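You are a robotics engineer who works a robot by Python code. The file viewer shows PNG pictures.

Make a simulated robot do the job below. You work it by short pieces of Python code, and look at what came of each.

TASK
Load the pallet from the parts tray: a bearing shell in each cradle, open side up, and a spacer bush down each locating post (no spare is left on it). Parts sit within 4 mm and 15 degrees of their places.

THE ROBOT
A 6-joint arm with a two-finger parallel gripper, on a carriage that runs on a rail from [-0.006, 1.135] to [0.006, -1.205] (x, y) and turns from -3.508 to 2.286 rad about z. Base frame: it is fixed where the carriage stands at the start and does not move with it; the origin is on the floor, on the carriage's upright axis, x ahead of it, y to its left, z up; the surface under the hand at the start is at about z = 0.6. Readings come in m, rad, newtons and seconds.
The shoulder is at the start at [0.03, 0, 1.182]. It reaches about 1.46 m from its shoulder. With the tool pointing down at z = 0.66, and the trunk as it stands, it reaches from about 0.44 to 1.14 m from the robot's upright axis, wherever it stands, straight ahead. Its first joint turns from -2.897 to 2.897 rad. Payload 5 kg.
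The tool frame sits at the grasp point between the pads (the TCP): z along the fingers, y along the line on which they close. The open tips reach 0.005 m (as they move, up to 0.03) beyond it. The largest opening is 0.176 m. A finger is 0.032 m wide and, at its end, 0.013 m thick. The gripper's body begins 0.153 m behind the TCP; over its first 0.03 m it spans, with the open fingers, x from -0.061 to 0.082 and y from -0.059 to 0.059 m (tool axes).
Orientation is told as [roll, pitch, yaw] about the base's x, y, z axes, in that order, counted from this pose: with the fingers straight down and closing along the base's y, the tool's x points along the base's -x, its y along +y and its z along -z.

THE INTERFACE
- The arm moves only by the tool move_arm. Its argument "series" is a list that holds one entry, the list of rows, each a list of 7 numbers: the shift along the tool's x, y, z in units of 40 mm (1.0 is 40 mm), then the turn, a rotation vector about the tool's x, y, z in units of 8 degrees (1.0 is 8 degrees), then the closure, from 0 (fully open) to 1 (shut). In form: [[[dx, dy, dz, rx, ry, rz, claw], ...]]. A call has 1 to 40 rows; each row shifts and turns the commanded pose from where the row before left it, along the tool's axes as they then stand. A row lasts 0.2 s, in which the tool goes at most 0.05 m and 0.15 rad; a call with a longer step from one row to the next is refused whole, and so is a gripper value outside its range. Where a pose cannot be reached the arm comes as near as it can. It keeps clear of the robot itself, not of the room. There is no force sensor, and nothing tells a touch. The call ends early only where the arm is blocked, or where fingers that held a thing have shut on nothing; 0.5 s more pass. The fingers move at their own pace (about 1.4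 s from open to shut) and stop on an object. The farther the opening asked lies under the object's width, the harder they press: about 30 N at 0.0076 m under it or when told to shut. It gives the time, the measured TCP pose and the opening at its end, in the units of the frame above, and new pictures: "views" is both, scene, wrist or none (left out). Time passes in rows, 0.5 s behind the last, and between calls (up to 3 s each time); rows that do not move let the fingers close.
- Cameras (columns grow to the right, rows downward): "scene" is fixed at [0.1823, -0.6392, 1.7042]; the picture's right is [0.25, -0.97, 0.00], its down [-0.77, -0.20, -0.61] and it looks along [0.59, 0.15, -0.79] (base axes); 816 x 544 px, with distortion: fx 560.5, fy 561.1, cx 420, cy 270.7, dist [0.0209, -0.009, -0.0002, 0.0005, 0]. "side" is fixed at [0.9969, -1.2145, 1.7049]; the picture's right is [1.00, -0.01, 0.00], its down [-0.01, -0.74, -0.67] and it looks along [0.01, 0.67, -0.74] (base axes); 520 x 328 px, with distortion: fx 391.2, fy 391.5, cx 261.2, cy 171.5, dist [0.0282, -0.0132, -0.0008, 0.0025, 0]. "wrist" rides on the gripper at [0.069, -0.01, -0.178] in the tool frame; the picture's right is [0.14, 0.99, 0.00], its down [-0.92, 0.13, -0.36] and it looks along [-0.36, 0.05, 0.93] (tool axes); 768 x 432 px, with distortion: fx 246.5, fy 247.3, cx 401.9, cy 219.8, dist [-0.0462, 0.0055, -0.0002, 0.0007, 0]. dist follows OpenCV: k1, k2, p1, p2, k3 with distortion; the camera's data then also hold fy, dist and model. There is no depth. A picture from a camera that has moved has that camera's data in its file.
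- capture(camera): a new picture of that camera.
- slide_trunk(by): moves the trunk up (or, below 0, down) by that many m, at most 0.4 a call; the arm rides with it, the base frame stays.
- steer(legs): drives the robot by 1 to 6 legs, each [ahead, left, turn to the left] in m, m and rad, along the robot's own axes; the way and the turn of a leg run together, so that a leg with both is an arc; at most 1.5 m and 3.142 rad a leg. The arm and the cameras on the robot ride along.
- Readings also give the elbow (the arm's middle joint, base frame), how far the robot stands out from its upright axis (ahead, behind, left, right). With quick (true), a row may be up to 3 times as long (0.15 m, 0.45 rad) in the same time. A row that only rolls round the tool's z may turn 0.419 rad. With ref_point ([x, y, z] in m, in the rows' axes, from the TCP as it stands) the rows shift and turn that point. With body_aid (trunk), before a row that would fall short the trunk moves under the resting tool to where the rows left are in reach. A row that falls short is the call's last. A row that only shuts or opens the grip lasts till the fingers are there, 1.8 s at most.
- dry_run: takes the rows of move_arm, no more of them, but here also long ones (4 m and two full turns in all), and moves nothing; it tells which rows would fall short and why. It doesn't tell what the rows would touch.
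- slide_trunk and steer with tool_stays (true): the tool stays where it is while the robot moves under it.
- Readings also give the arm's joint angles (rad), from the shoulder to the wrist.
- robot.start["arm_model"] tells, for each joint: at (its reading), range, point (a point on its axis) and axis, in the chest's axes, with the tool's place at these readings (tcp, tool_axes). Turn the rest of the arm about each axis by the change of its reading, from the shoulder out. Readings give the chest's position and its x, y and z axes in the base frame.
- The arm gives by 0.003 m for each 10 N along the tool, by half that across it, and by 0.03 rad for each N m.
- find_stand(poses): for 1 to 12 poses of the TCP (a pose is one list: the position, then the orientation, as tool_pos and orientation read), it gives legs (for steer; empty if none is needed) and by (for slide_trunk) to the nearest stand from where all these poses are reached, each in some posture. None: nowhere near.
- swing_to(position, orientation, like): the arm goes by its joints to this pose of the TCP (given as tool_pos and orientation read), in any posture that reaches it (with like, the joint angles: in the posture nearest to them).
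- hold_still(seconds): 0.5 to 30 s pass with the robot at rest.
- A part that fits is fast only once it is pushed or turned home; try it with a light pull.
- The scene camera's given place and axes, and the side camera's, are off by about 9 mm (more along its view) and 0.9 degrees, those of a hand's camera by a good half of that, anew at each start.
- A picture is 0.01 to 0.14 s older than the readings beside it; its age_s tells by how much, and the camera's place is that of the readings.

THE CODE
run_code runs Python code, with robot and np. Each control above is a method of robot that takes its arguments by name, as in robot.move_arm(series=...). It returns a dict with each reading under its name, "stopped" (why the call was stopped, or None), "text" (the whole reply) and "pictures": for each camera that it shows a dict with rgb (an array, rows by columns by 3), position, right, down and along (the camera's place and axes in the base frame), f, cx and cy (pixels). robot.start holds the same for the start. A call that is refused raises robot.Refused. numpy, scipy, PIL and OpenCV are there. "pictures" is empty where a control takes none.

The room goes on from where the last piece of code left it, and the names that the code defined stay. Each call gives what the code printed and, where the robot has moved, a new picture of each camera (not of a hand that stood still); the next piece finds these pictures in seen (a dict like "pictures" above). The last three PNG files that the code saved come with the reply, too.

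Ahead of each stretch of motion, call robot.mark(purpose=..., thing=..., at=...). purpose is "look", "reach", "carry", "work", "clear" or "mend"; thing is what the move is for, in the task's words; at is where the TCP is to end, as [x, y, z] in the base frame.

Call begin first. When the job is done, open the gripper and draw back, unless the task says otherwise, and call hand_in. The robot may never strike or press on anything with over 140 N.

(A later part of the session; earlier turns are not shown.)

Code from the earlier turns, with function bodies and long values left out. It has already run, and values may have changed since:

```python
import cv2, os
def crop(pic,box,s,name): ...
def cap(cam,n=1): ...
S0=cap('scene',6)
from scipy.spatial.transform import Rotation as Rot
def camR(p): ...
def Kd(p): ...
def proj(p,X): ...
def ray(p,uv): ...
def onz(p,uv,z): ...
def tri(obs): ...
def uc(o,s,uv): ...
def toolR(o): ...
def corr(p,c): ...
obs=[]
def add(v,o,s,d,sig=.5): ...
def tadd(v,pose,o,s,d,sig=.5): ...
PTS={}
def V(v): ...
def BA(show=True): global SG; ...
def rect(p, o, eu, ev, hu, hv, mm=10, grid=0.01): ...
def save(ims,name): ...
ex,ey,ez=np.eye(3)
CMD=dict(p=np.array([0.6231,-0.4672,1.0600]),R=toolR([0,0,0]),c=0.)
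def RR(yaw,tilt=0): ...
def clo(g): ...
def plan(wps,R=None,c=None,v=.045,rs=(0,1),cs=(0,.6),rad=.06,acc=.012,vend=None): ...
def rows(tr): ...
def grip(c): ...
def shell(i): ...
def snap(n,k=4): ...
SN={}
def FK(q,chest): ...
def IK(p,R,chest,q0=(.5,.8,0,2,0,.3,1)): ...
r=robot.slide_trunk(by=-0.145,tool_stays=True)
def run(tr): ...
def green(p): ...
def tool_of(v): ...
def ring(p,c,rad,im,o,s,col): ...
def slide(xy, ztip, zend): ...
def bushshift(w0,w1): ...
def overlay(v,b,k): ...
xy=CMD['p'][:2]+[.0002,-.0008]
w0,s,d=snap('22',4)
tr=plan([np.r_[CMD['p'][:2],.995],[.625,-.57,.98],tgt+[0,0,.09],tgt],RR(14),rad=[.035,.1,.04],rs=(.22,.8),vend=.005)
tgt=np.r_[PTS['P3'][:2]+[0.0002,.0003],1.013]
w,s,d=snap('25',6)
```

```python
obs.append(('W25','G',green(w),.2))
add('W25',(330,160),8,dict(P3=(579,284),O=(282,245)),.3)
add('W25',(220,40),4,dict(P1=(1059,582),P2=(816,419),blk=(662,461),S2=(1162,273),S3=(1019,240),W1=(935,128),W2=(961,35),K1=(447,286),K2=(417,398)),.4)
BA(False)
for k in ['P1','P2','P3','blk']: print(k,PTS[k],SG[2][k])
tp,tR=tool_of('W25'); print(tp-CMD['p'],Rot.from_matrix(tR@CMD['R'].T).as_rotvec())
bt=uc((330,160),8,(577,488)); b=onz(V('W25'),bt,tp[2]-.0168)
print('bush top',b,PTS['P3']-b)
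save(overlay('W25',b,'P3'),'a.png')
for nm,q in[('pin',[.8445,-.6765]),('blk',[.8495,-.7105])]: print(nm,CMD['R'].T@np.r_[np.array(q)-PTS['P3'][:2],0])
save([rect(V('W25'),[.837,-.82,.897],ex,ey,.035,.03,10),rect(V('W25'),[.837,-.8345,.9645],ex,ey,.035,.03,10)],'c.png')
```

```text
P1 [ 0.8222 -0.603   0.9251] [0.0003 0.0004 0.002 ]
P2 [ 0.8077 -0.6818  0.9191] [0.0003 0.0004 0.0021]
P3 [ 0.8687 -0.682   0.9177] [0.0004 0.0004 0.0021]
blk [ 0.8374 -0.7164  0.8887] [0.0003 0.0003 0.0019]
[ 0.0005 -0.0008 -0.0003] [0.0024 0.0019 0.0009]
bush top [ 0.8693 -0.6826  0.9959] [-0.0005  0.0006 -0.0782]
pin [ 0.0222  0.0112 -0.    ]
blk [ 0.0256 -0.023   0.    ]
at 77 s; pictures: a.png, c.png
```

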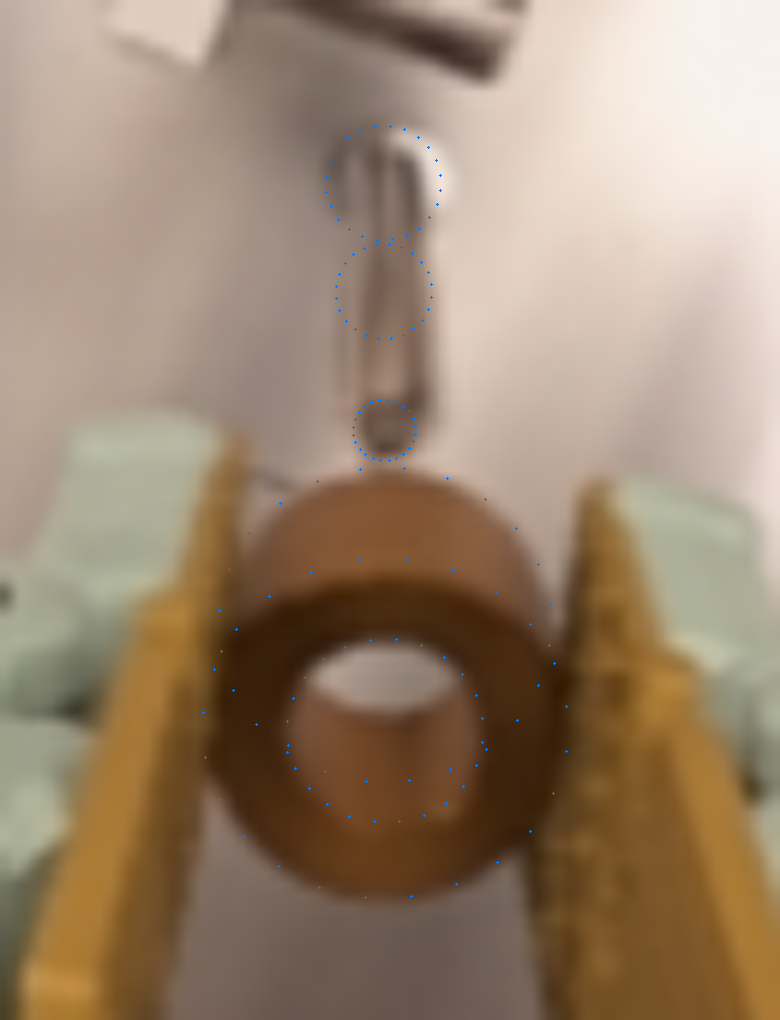

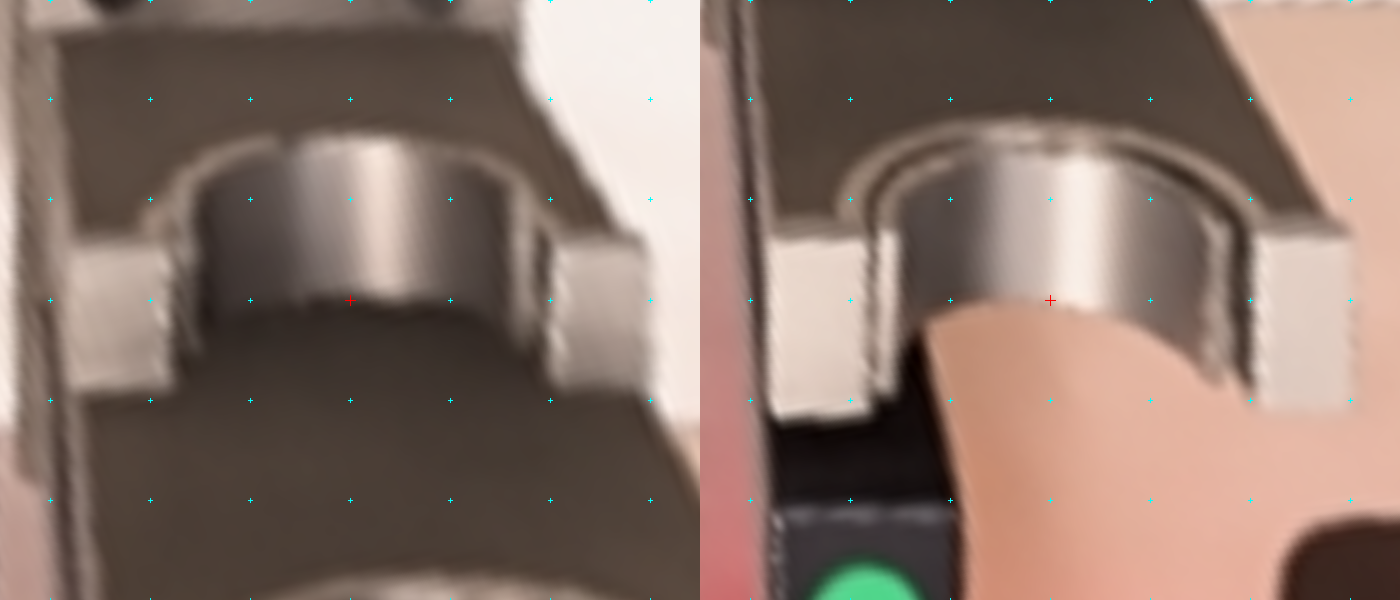

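```python
xy=CMD['p'][:2]+[-.0005,.0005]
robot.mark(purpose='carry',thing='spacer bush',at=[*xy.tolist(),.8395])
run(slide(xy,PTS['P3'][2],.8395))
w0,s,d=snap('26',4)
crop(w0,(330,110,500,320),5,'a.png'); crop(s,(460,210,570,330),8,'c.png'); crop(w0,(170,40,370,170),7,'b.png')
```

```text
stopped None t 80.6 pos [0.8682, -0.6825, 0.8405] err [-0.     -0.0012  0.001 ] rot err [ 0.0019  0.0005 -0.0003] gap 0.0253 q [0.429, 0.864, 0.0, 1.372, 0.002, 0.908, -0.675] chest [0.0016, -0.2993, 1.0374]
at 81 s; pictures: scene, wrist, side, a.png, c.png, b.png
```

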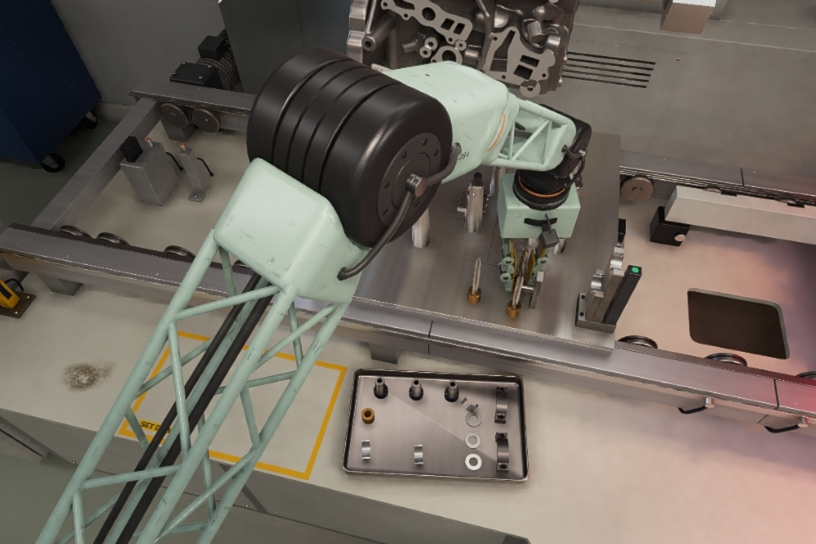

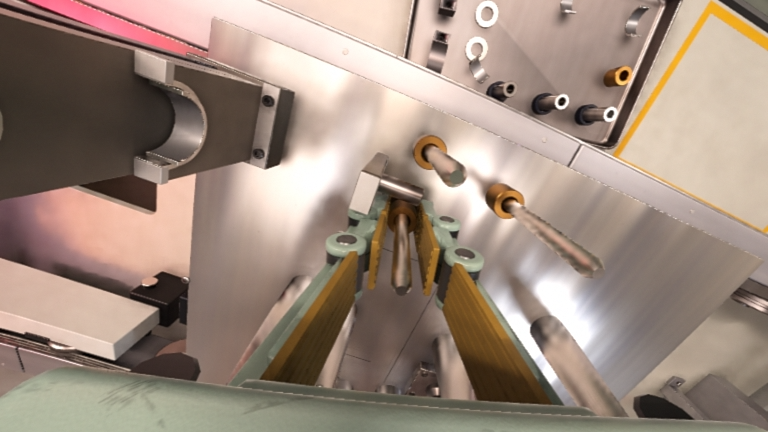

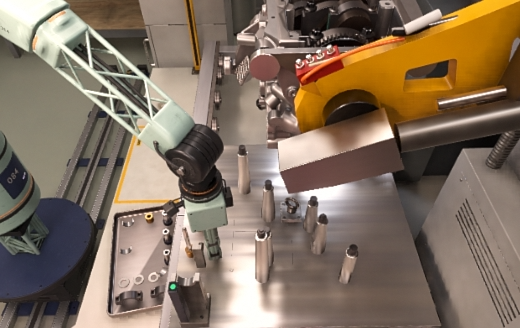

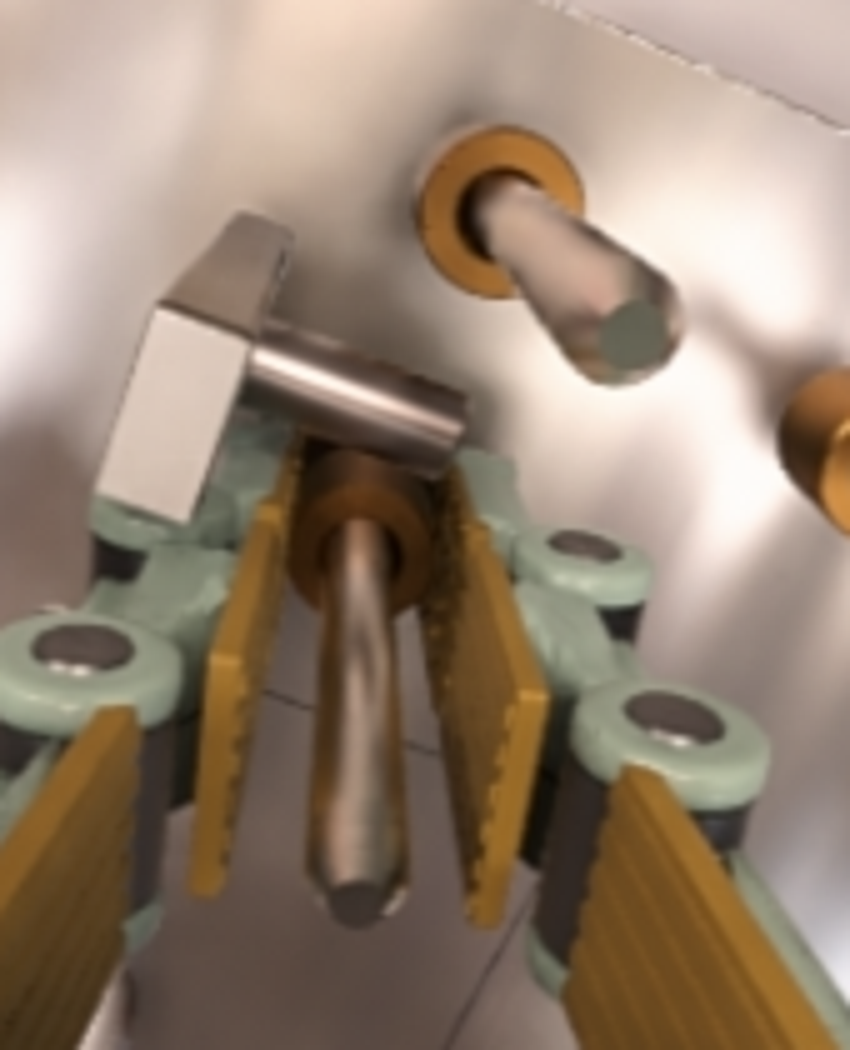

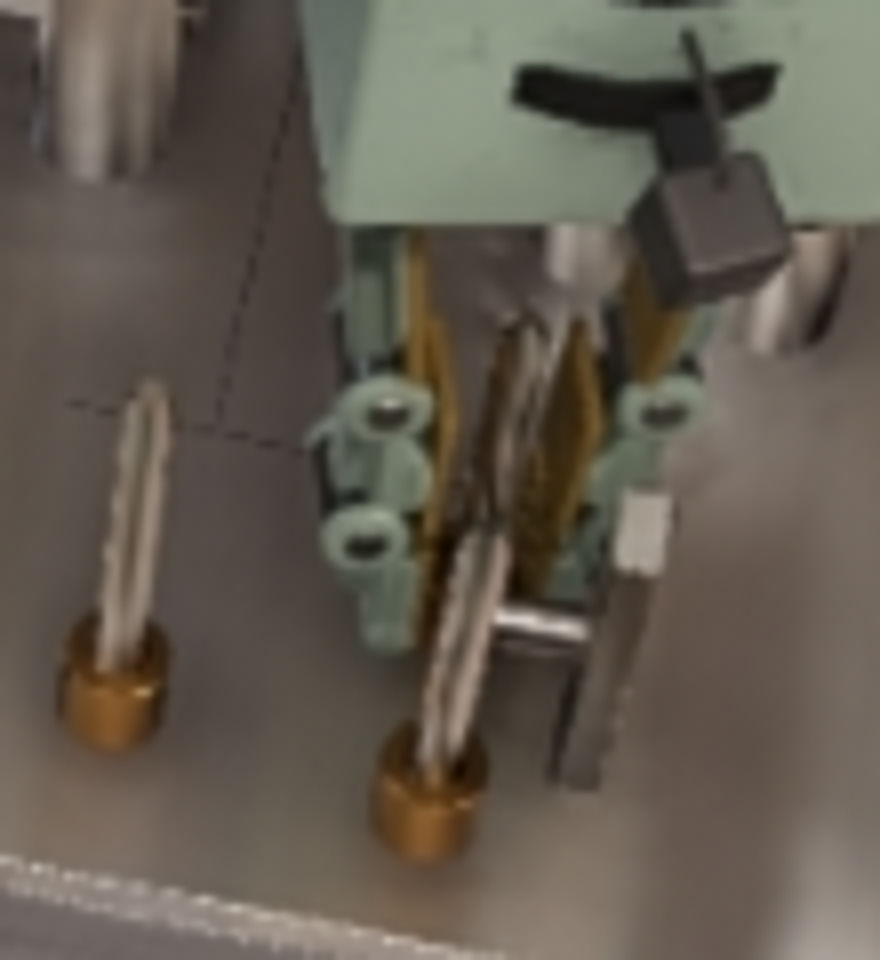

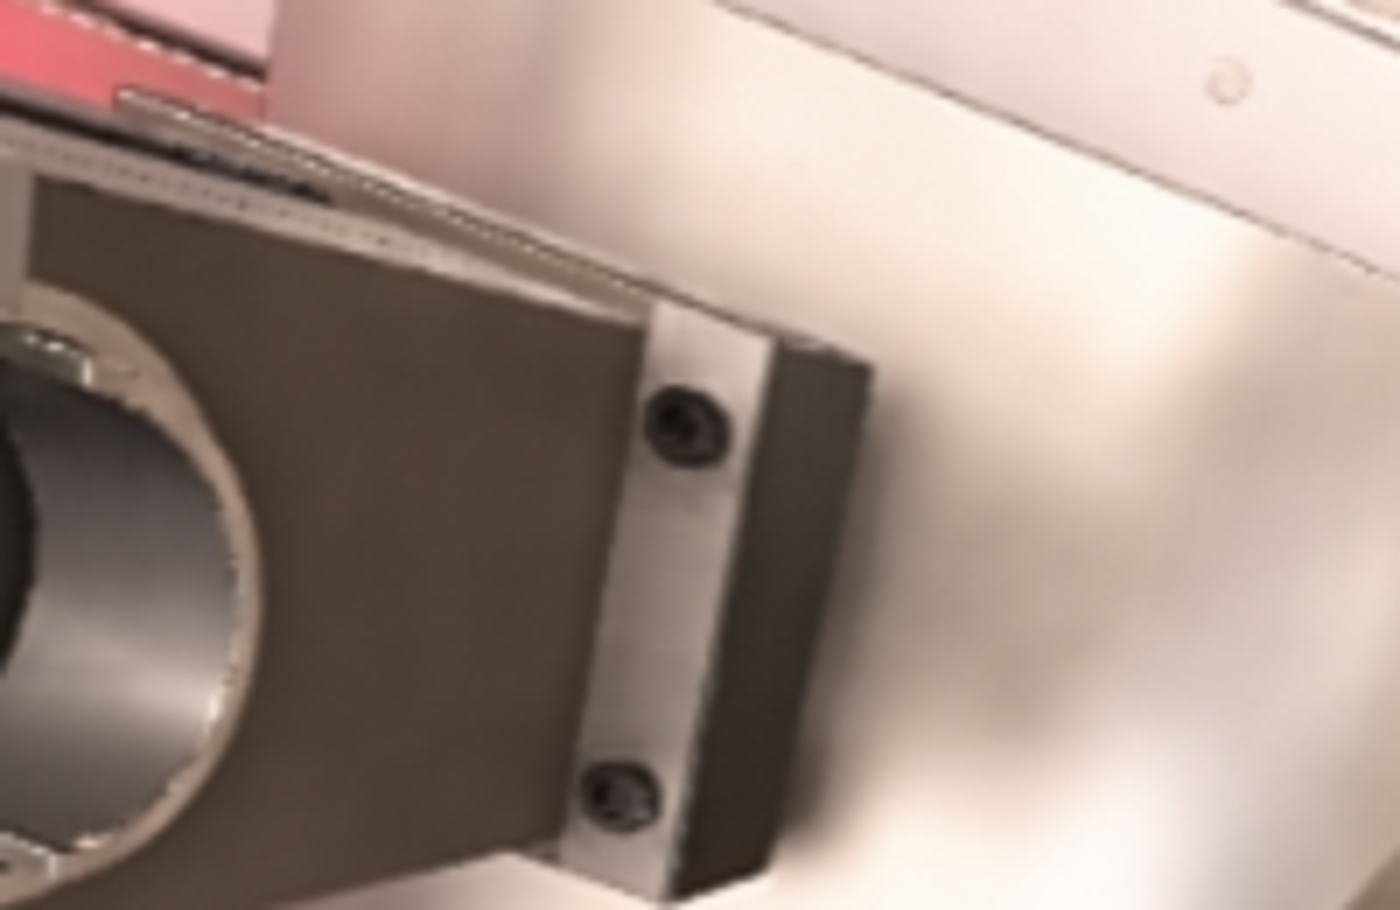

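```python
robot.mark(purpose='clear',thing='spacer bush',at=CMD['p'].tolist())
grip(clo(.040))
w,s,d=snap('27',6)
add('W26',(170,40),7,dict(K1=(685,425),K2=(619,797)),.3)
add('W26',(330,110),5,dict(P2=(633,334),P3=(355,903),blk=(174,410)),.4)
add('W13',(330,160),8,dict(K1=(485,44),K2=(704,73),G=(372,694)),.3)
BA(False)
for k in ['P1','P2','P3']: print(k,PTS[k])
crop(w0,(115,35,235,200),7,'a.png')
save([rect(V('W26'),[.837,-.82,.897],ex,ey,.035,.03,10,.005),rect(V('W13'),[.837,-.82,.897],ex,ey,.035,.03,10,.005)],'b.png')
save([rect(V('W26'),[.837,-.82,.904],ex,ey,.035,.03,10,.005),rect(V('W13'),[.837,-.82,.904],ex,ey,.035,.03,10,.005)],'c.png')
print(V('W26')['position'],V('W13')['position'])
```

```text
stopped None t 81.4 pos [0.8687, -0.6811, 0.8386] err [ 0.0005  0.0002 -0.0009] rot err [ 0.0015  0.0024 -0.0003] gap 0.0395 q [0.429, 0.864, 0.0, 1.372, 0.002, 0.908, -0.675] chest [0.0018, -0.2993, 1.0373]
P1 [ 0.8222 -0.6028  0.9254]
P2 [ 0.8077 -0.6816  0.9195]
P3 [ 0.8685 -0.6821  0.9191]
[ 0.7971 -0.7099  1.0197] [ 0.827  -0.7494  1.1818]
at 81 s; pictures: scene, wrist, side, a.png, b.png, c.png
```

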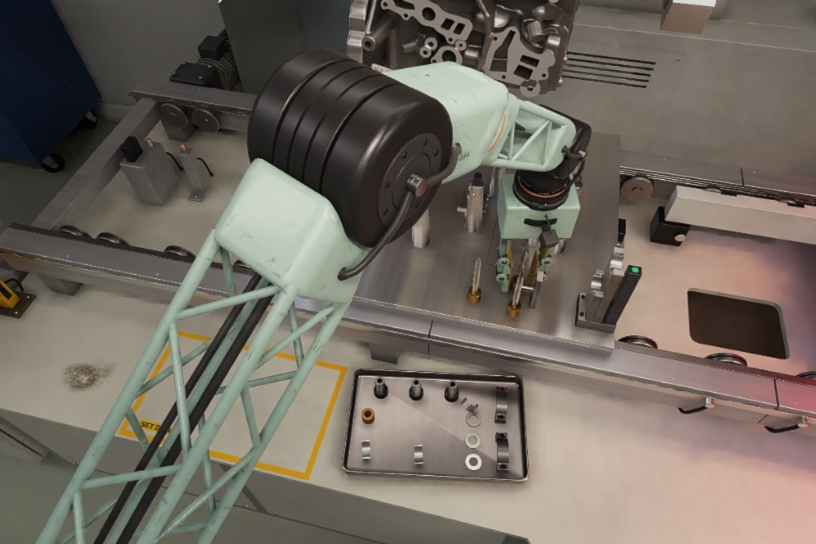

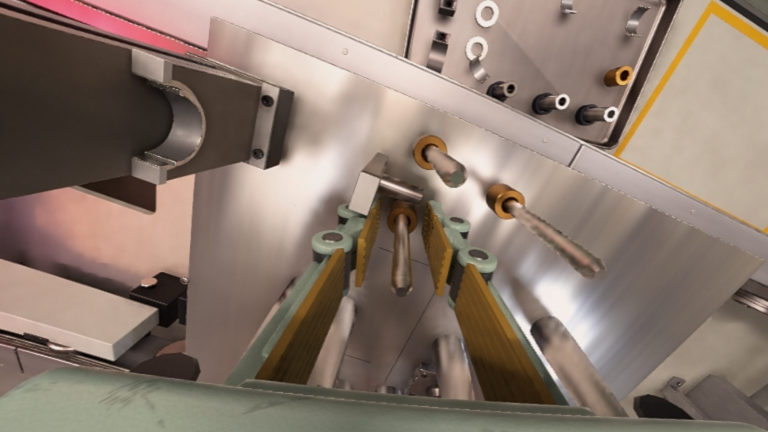

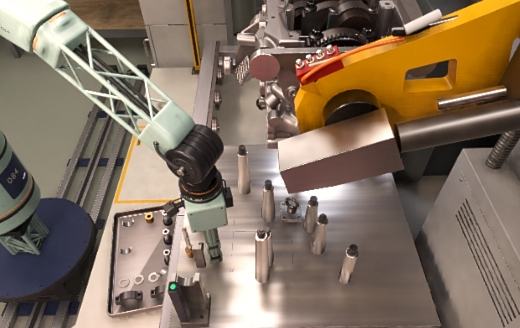

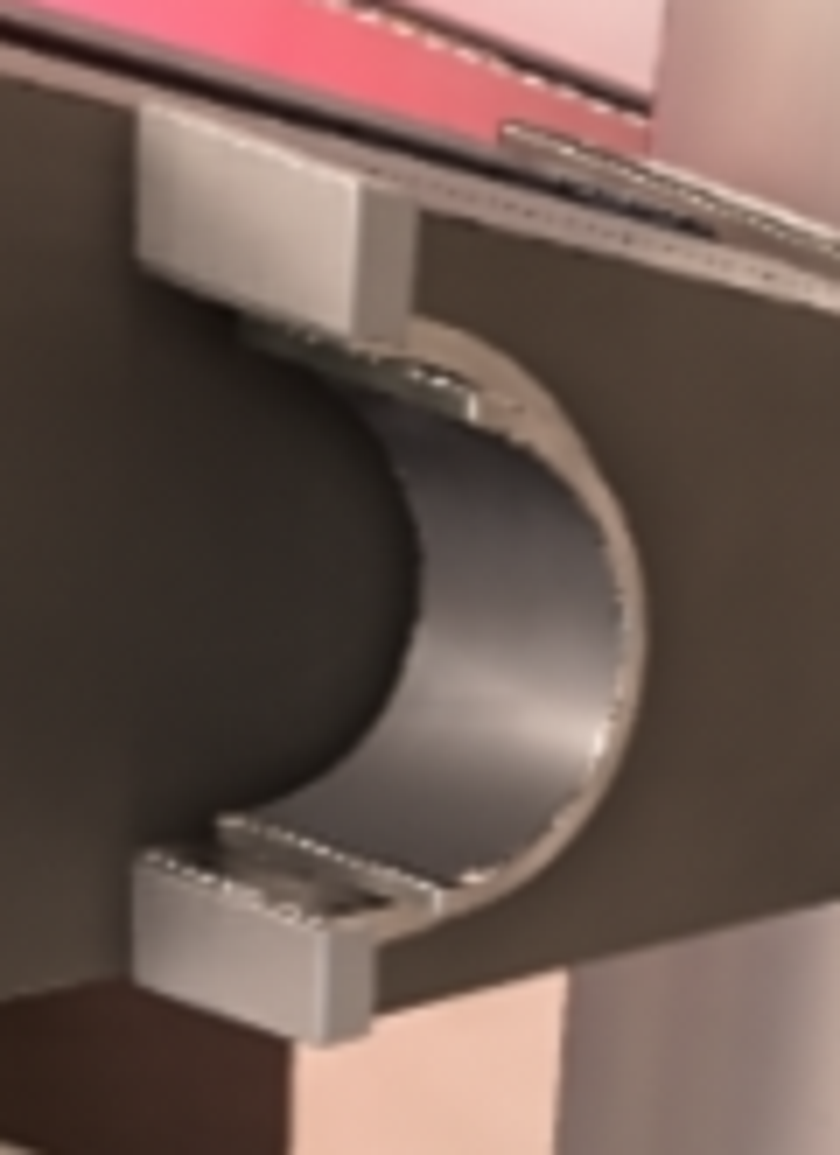

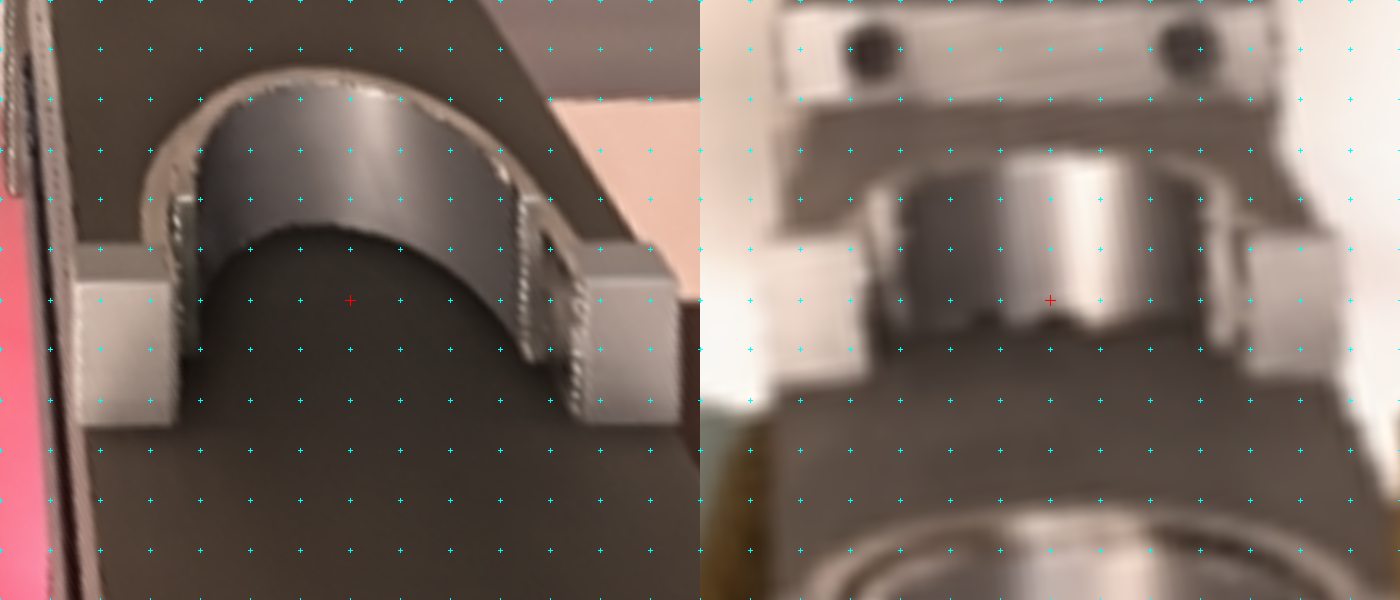

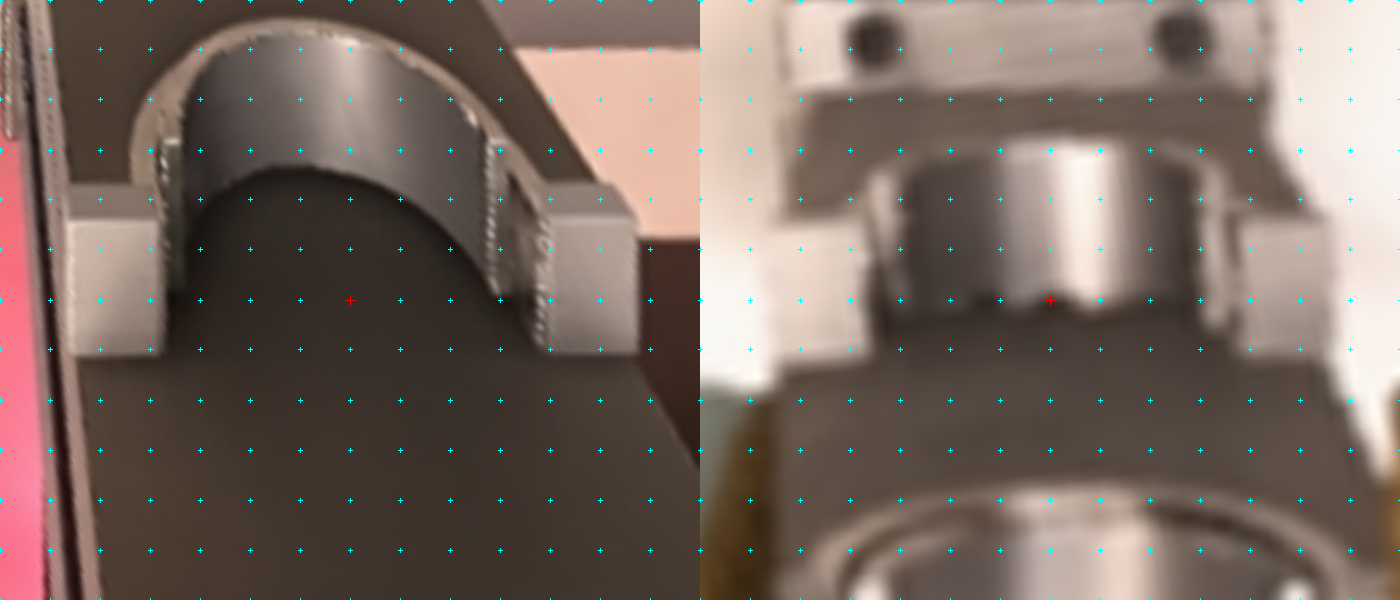

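```python
tgt=np.array([.66,-.52,1.06])
robot.mark(purpose='clear',thing='spacer bush',at=tgt.tolist())
run(plan([np.r_[CMD['p'][:2],1.02],tgt],RR(0),0.,rad=.05,rs=(.36,1),cs=(.36,.8),vend=.008))
w,s,d=snap('28',6)
crop(s,(440,220,660,350),6,'a.png'); crop(d,(100,180,250,328),7,'b.png')
save([cv2.resize(q['rgb'][355:495,330:540],None,fx=3.4,fy=3.4,interpolation=cv2.INTER_CUBIC) for q in(S0,s)],'c.png')
```

```text
stopped None t 84.9 pos [0.6593, -0.5212, 1.0598] err [-0.0007 -0.0012 -0.0002] rot err [ 0.002 -0.005  0.005] gap 0.1761 q [0.34, 0.342, 0.0, 1.866, 0.003, 0.932, -0.347] chest [0.0018, -0.2994, 1.0373]
at 85 s; pictures: scene, wrist, side, a.png, b.png, c.png
```

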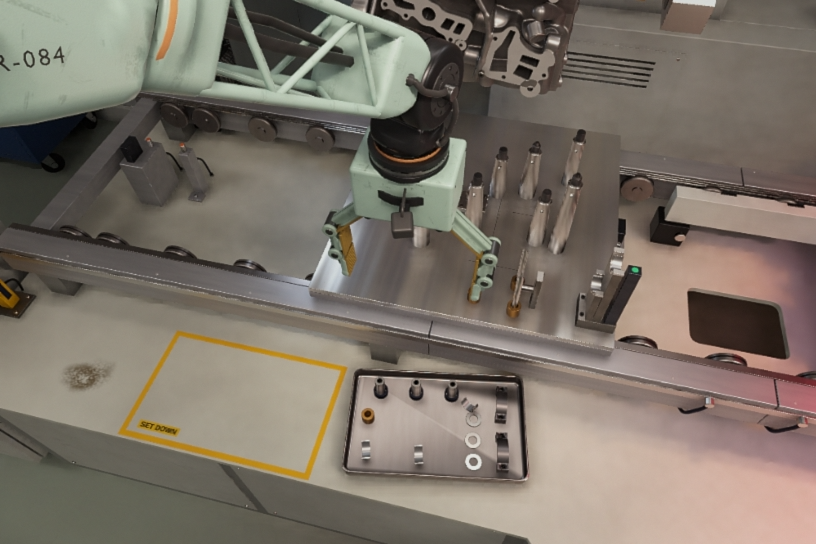

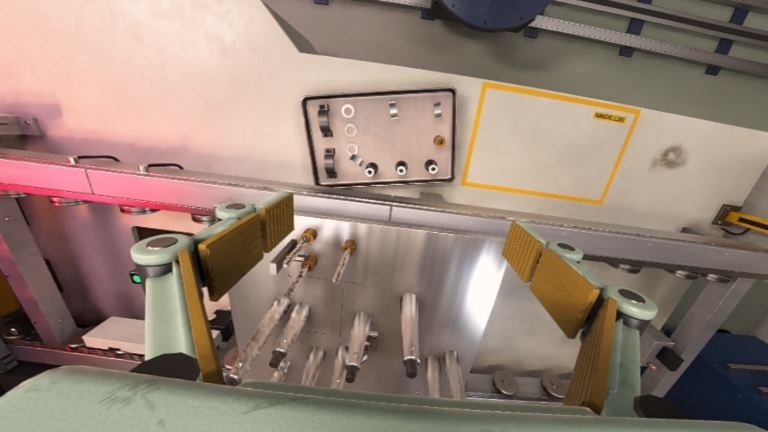

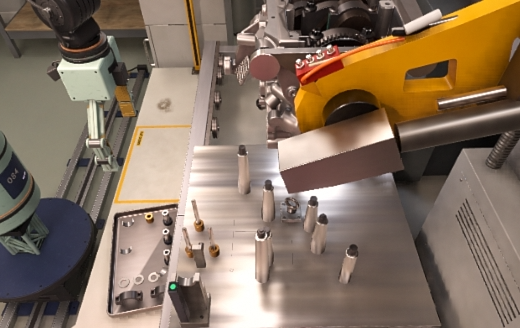

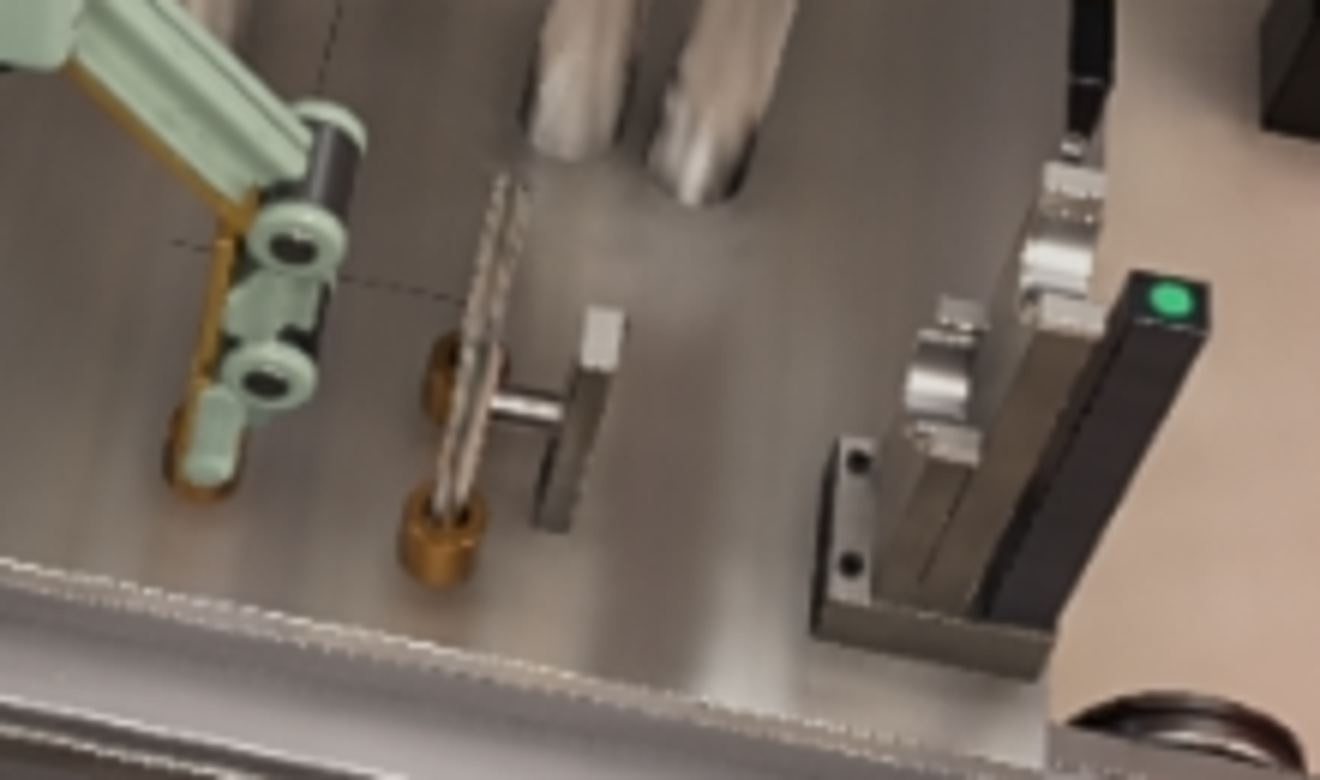

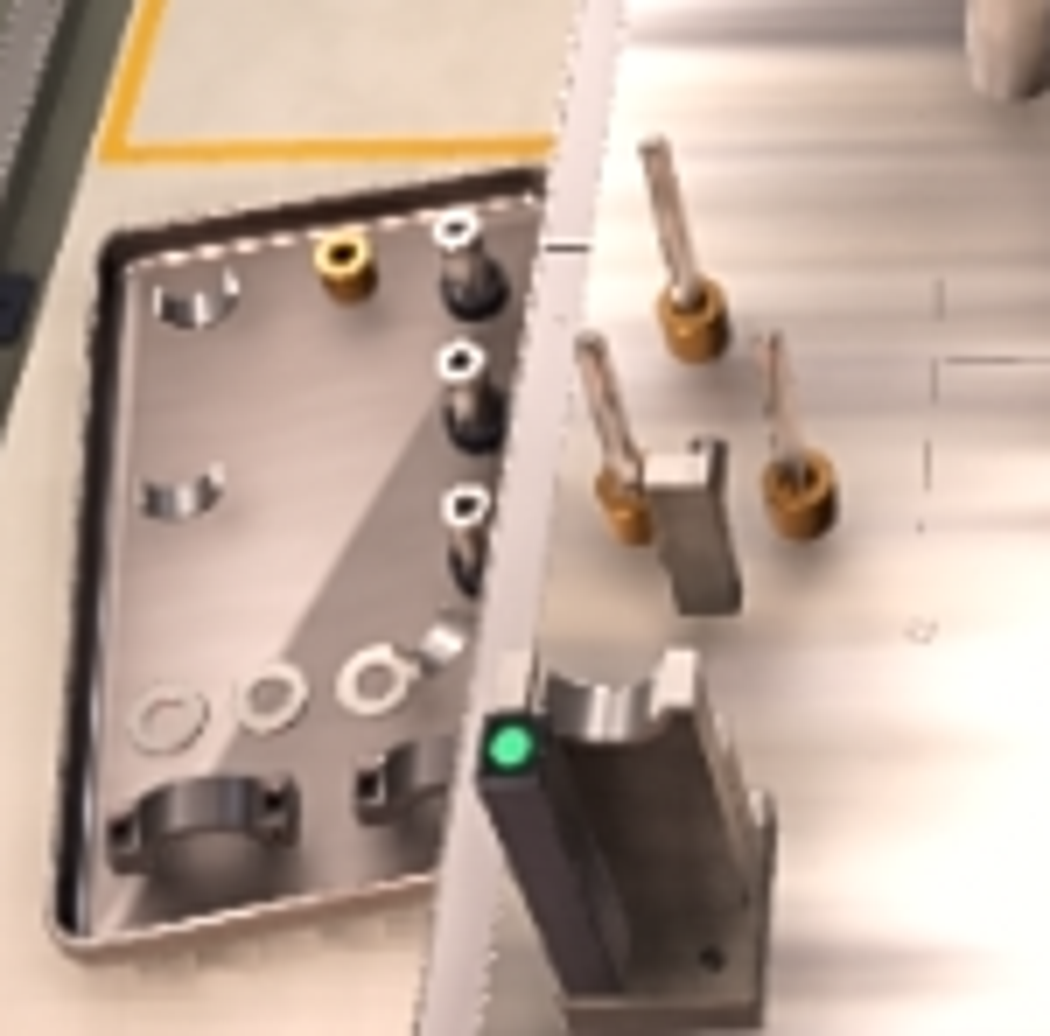

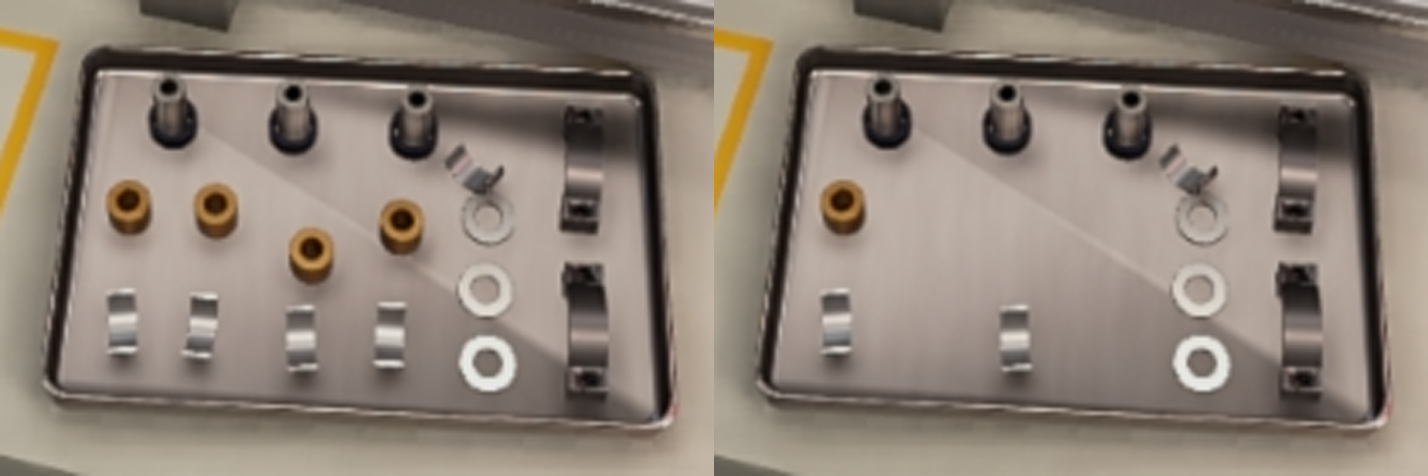

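```python
crop(S0,(395,85,465,155),12,'a.png'); crop(SN['15']['w'],(670,70,768,150),10,'b.png'); crop(SN['25']['w'],(410,350,490,410),10,'c.png')
print(tri([(V('S'),uc((300,80),3.5,(433,215))),(V('W15'),np.array([702.5,104.]))]))
print(tri([(V('S'),uc((300,80),3.5,(447,195))),(V('W15'),np.array([712,110.]))]))
```

```text
(array([ 1.2647, -0.3965,  0.79  ]), [array([-0. , -0.2]), array([-0.4,  0.1])])
(array([ 1.2536, -0.4091,  0.8183]), [array([-0. ,  0.1]), array([0.2, 0. ])])
at 85 s; pictures: a.png, b.png, c.png
```

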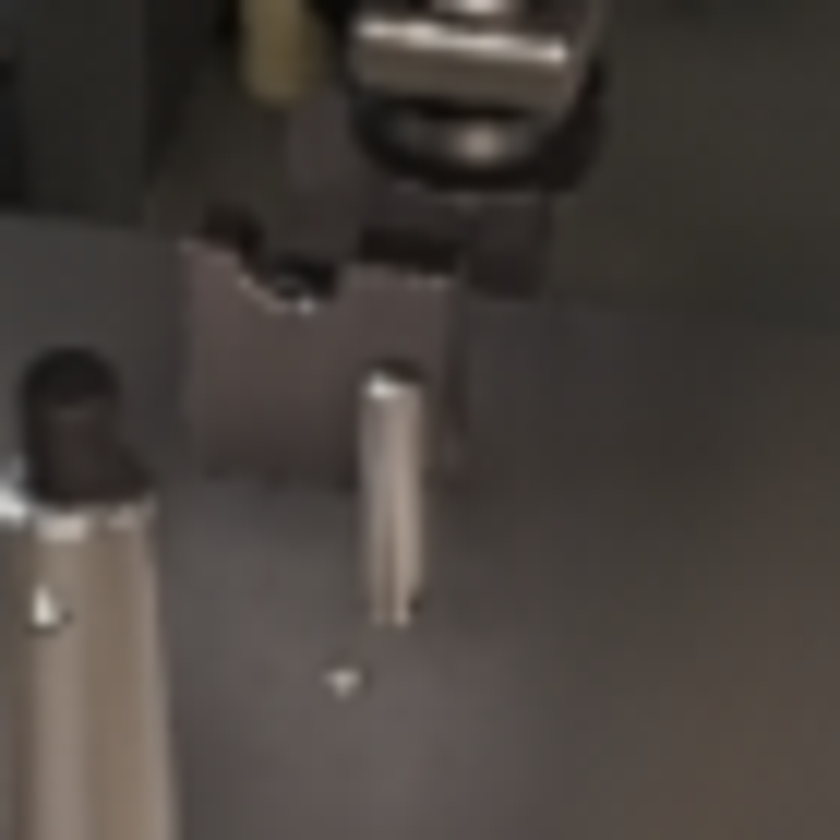

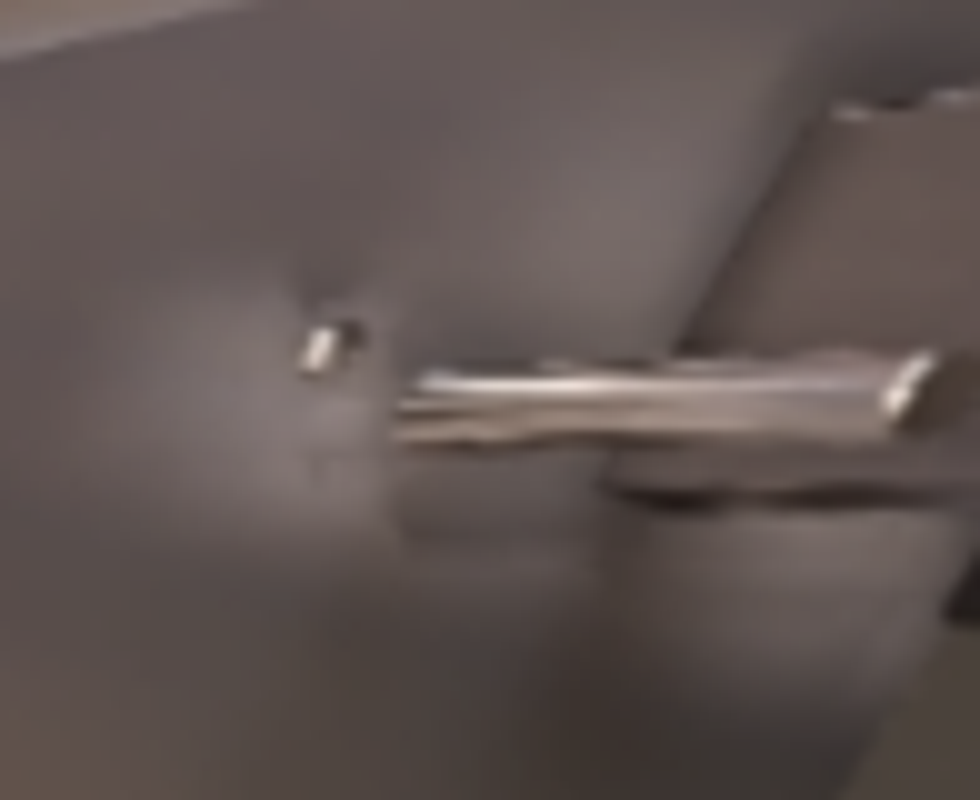

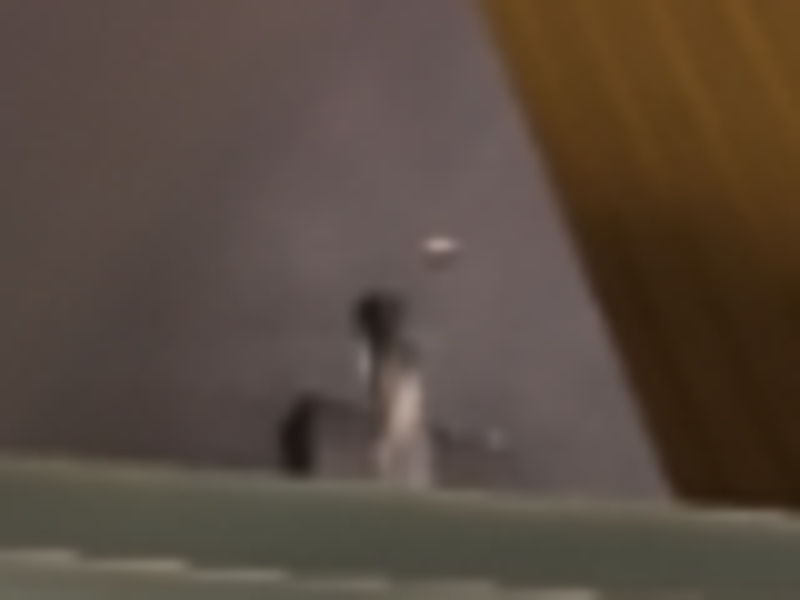

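Request:
hand_in()

```text
Handed in.
```

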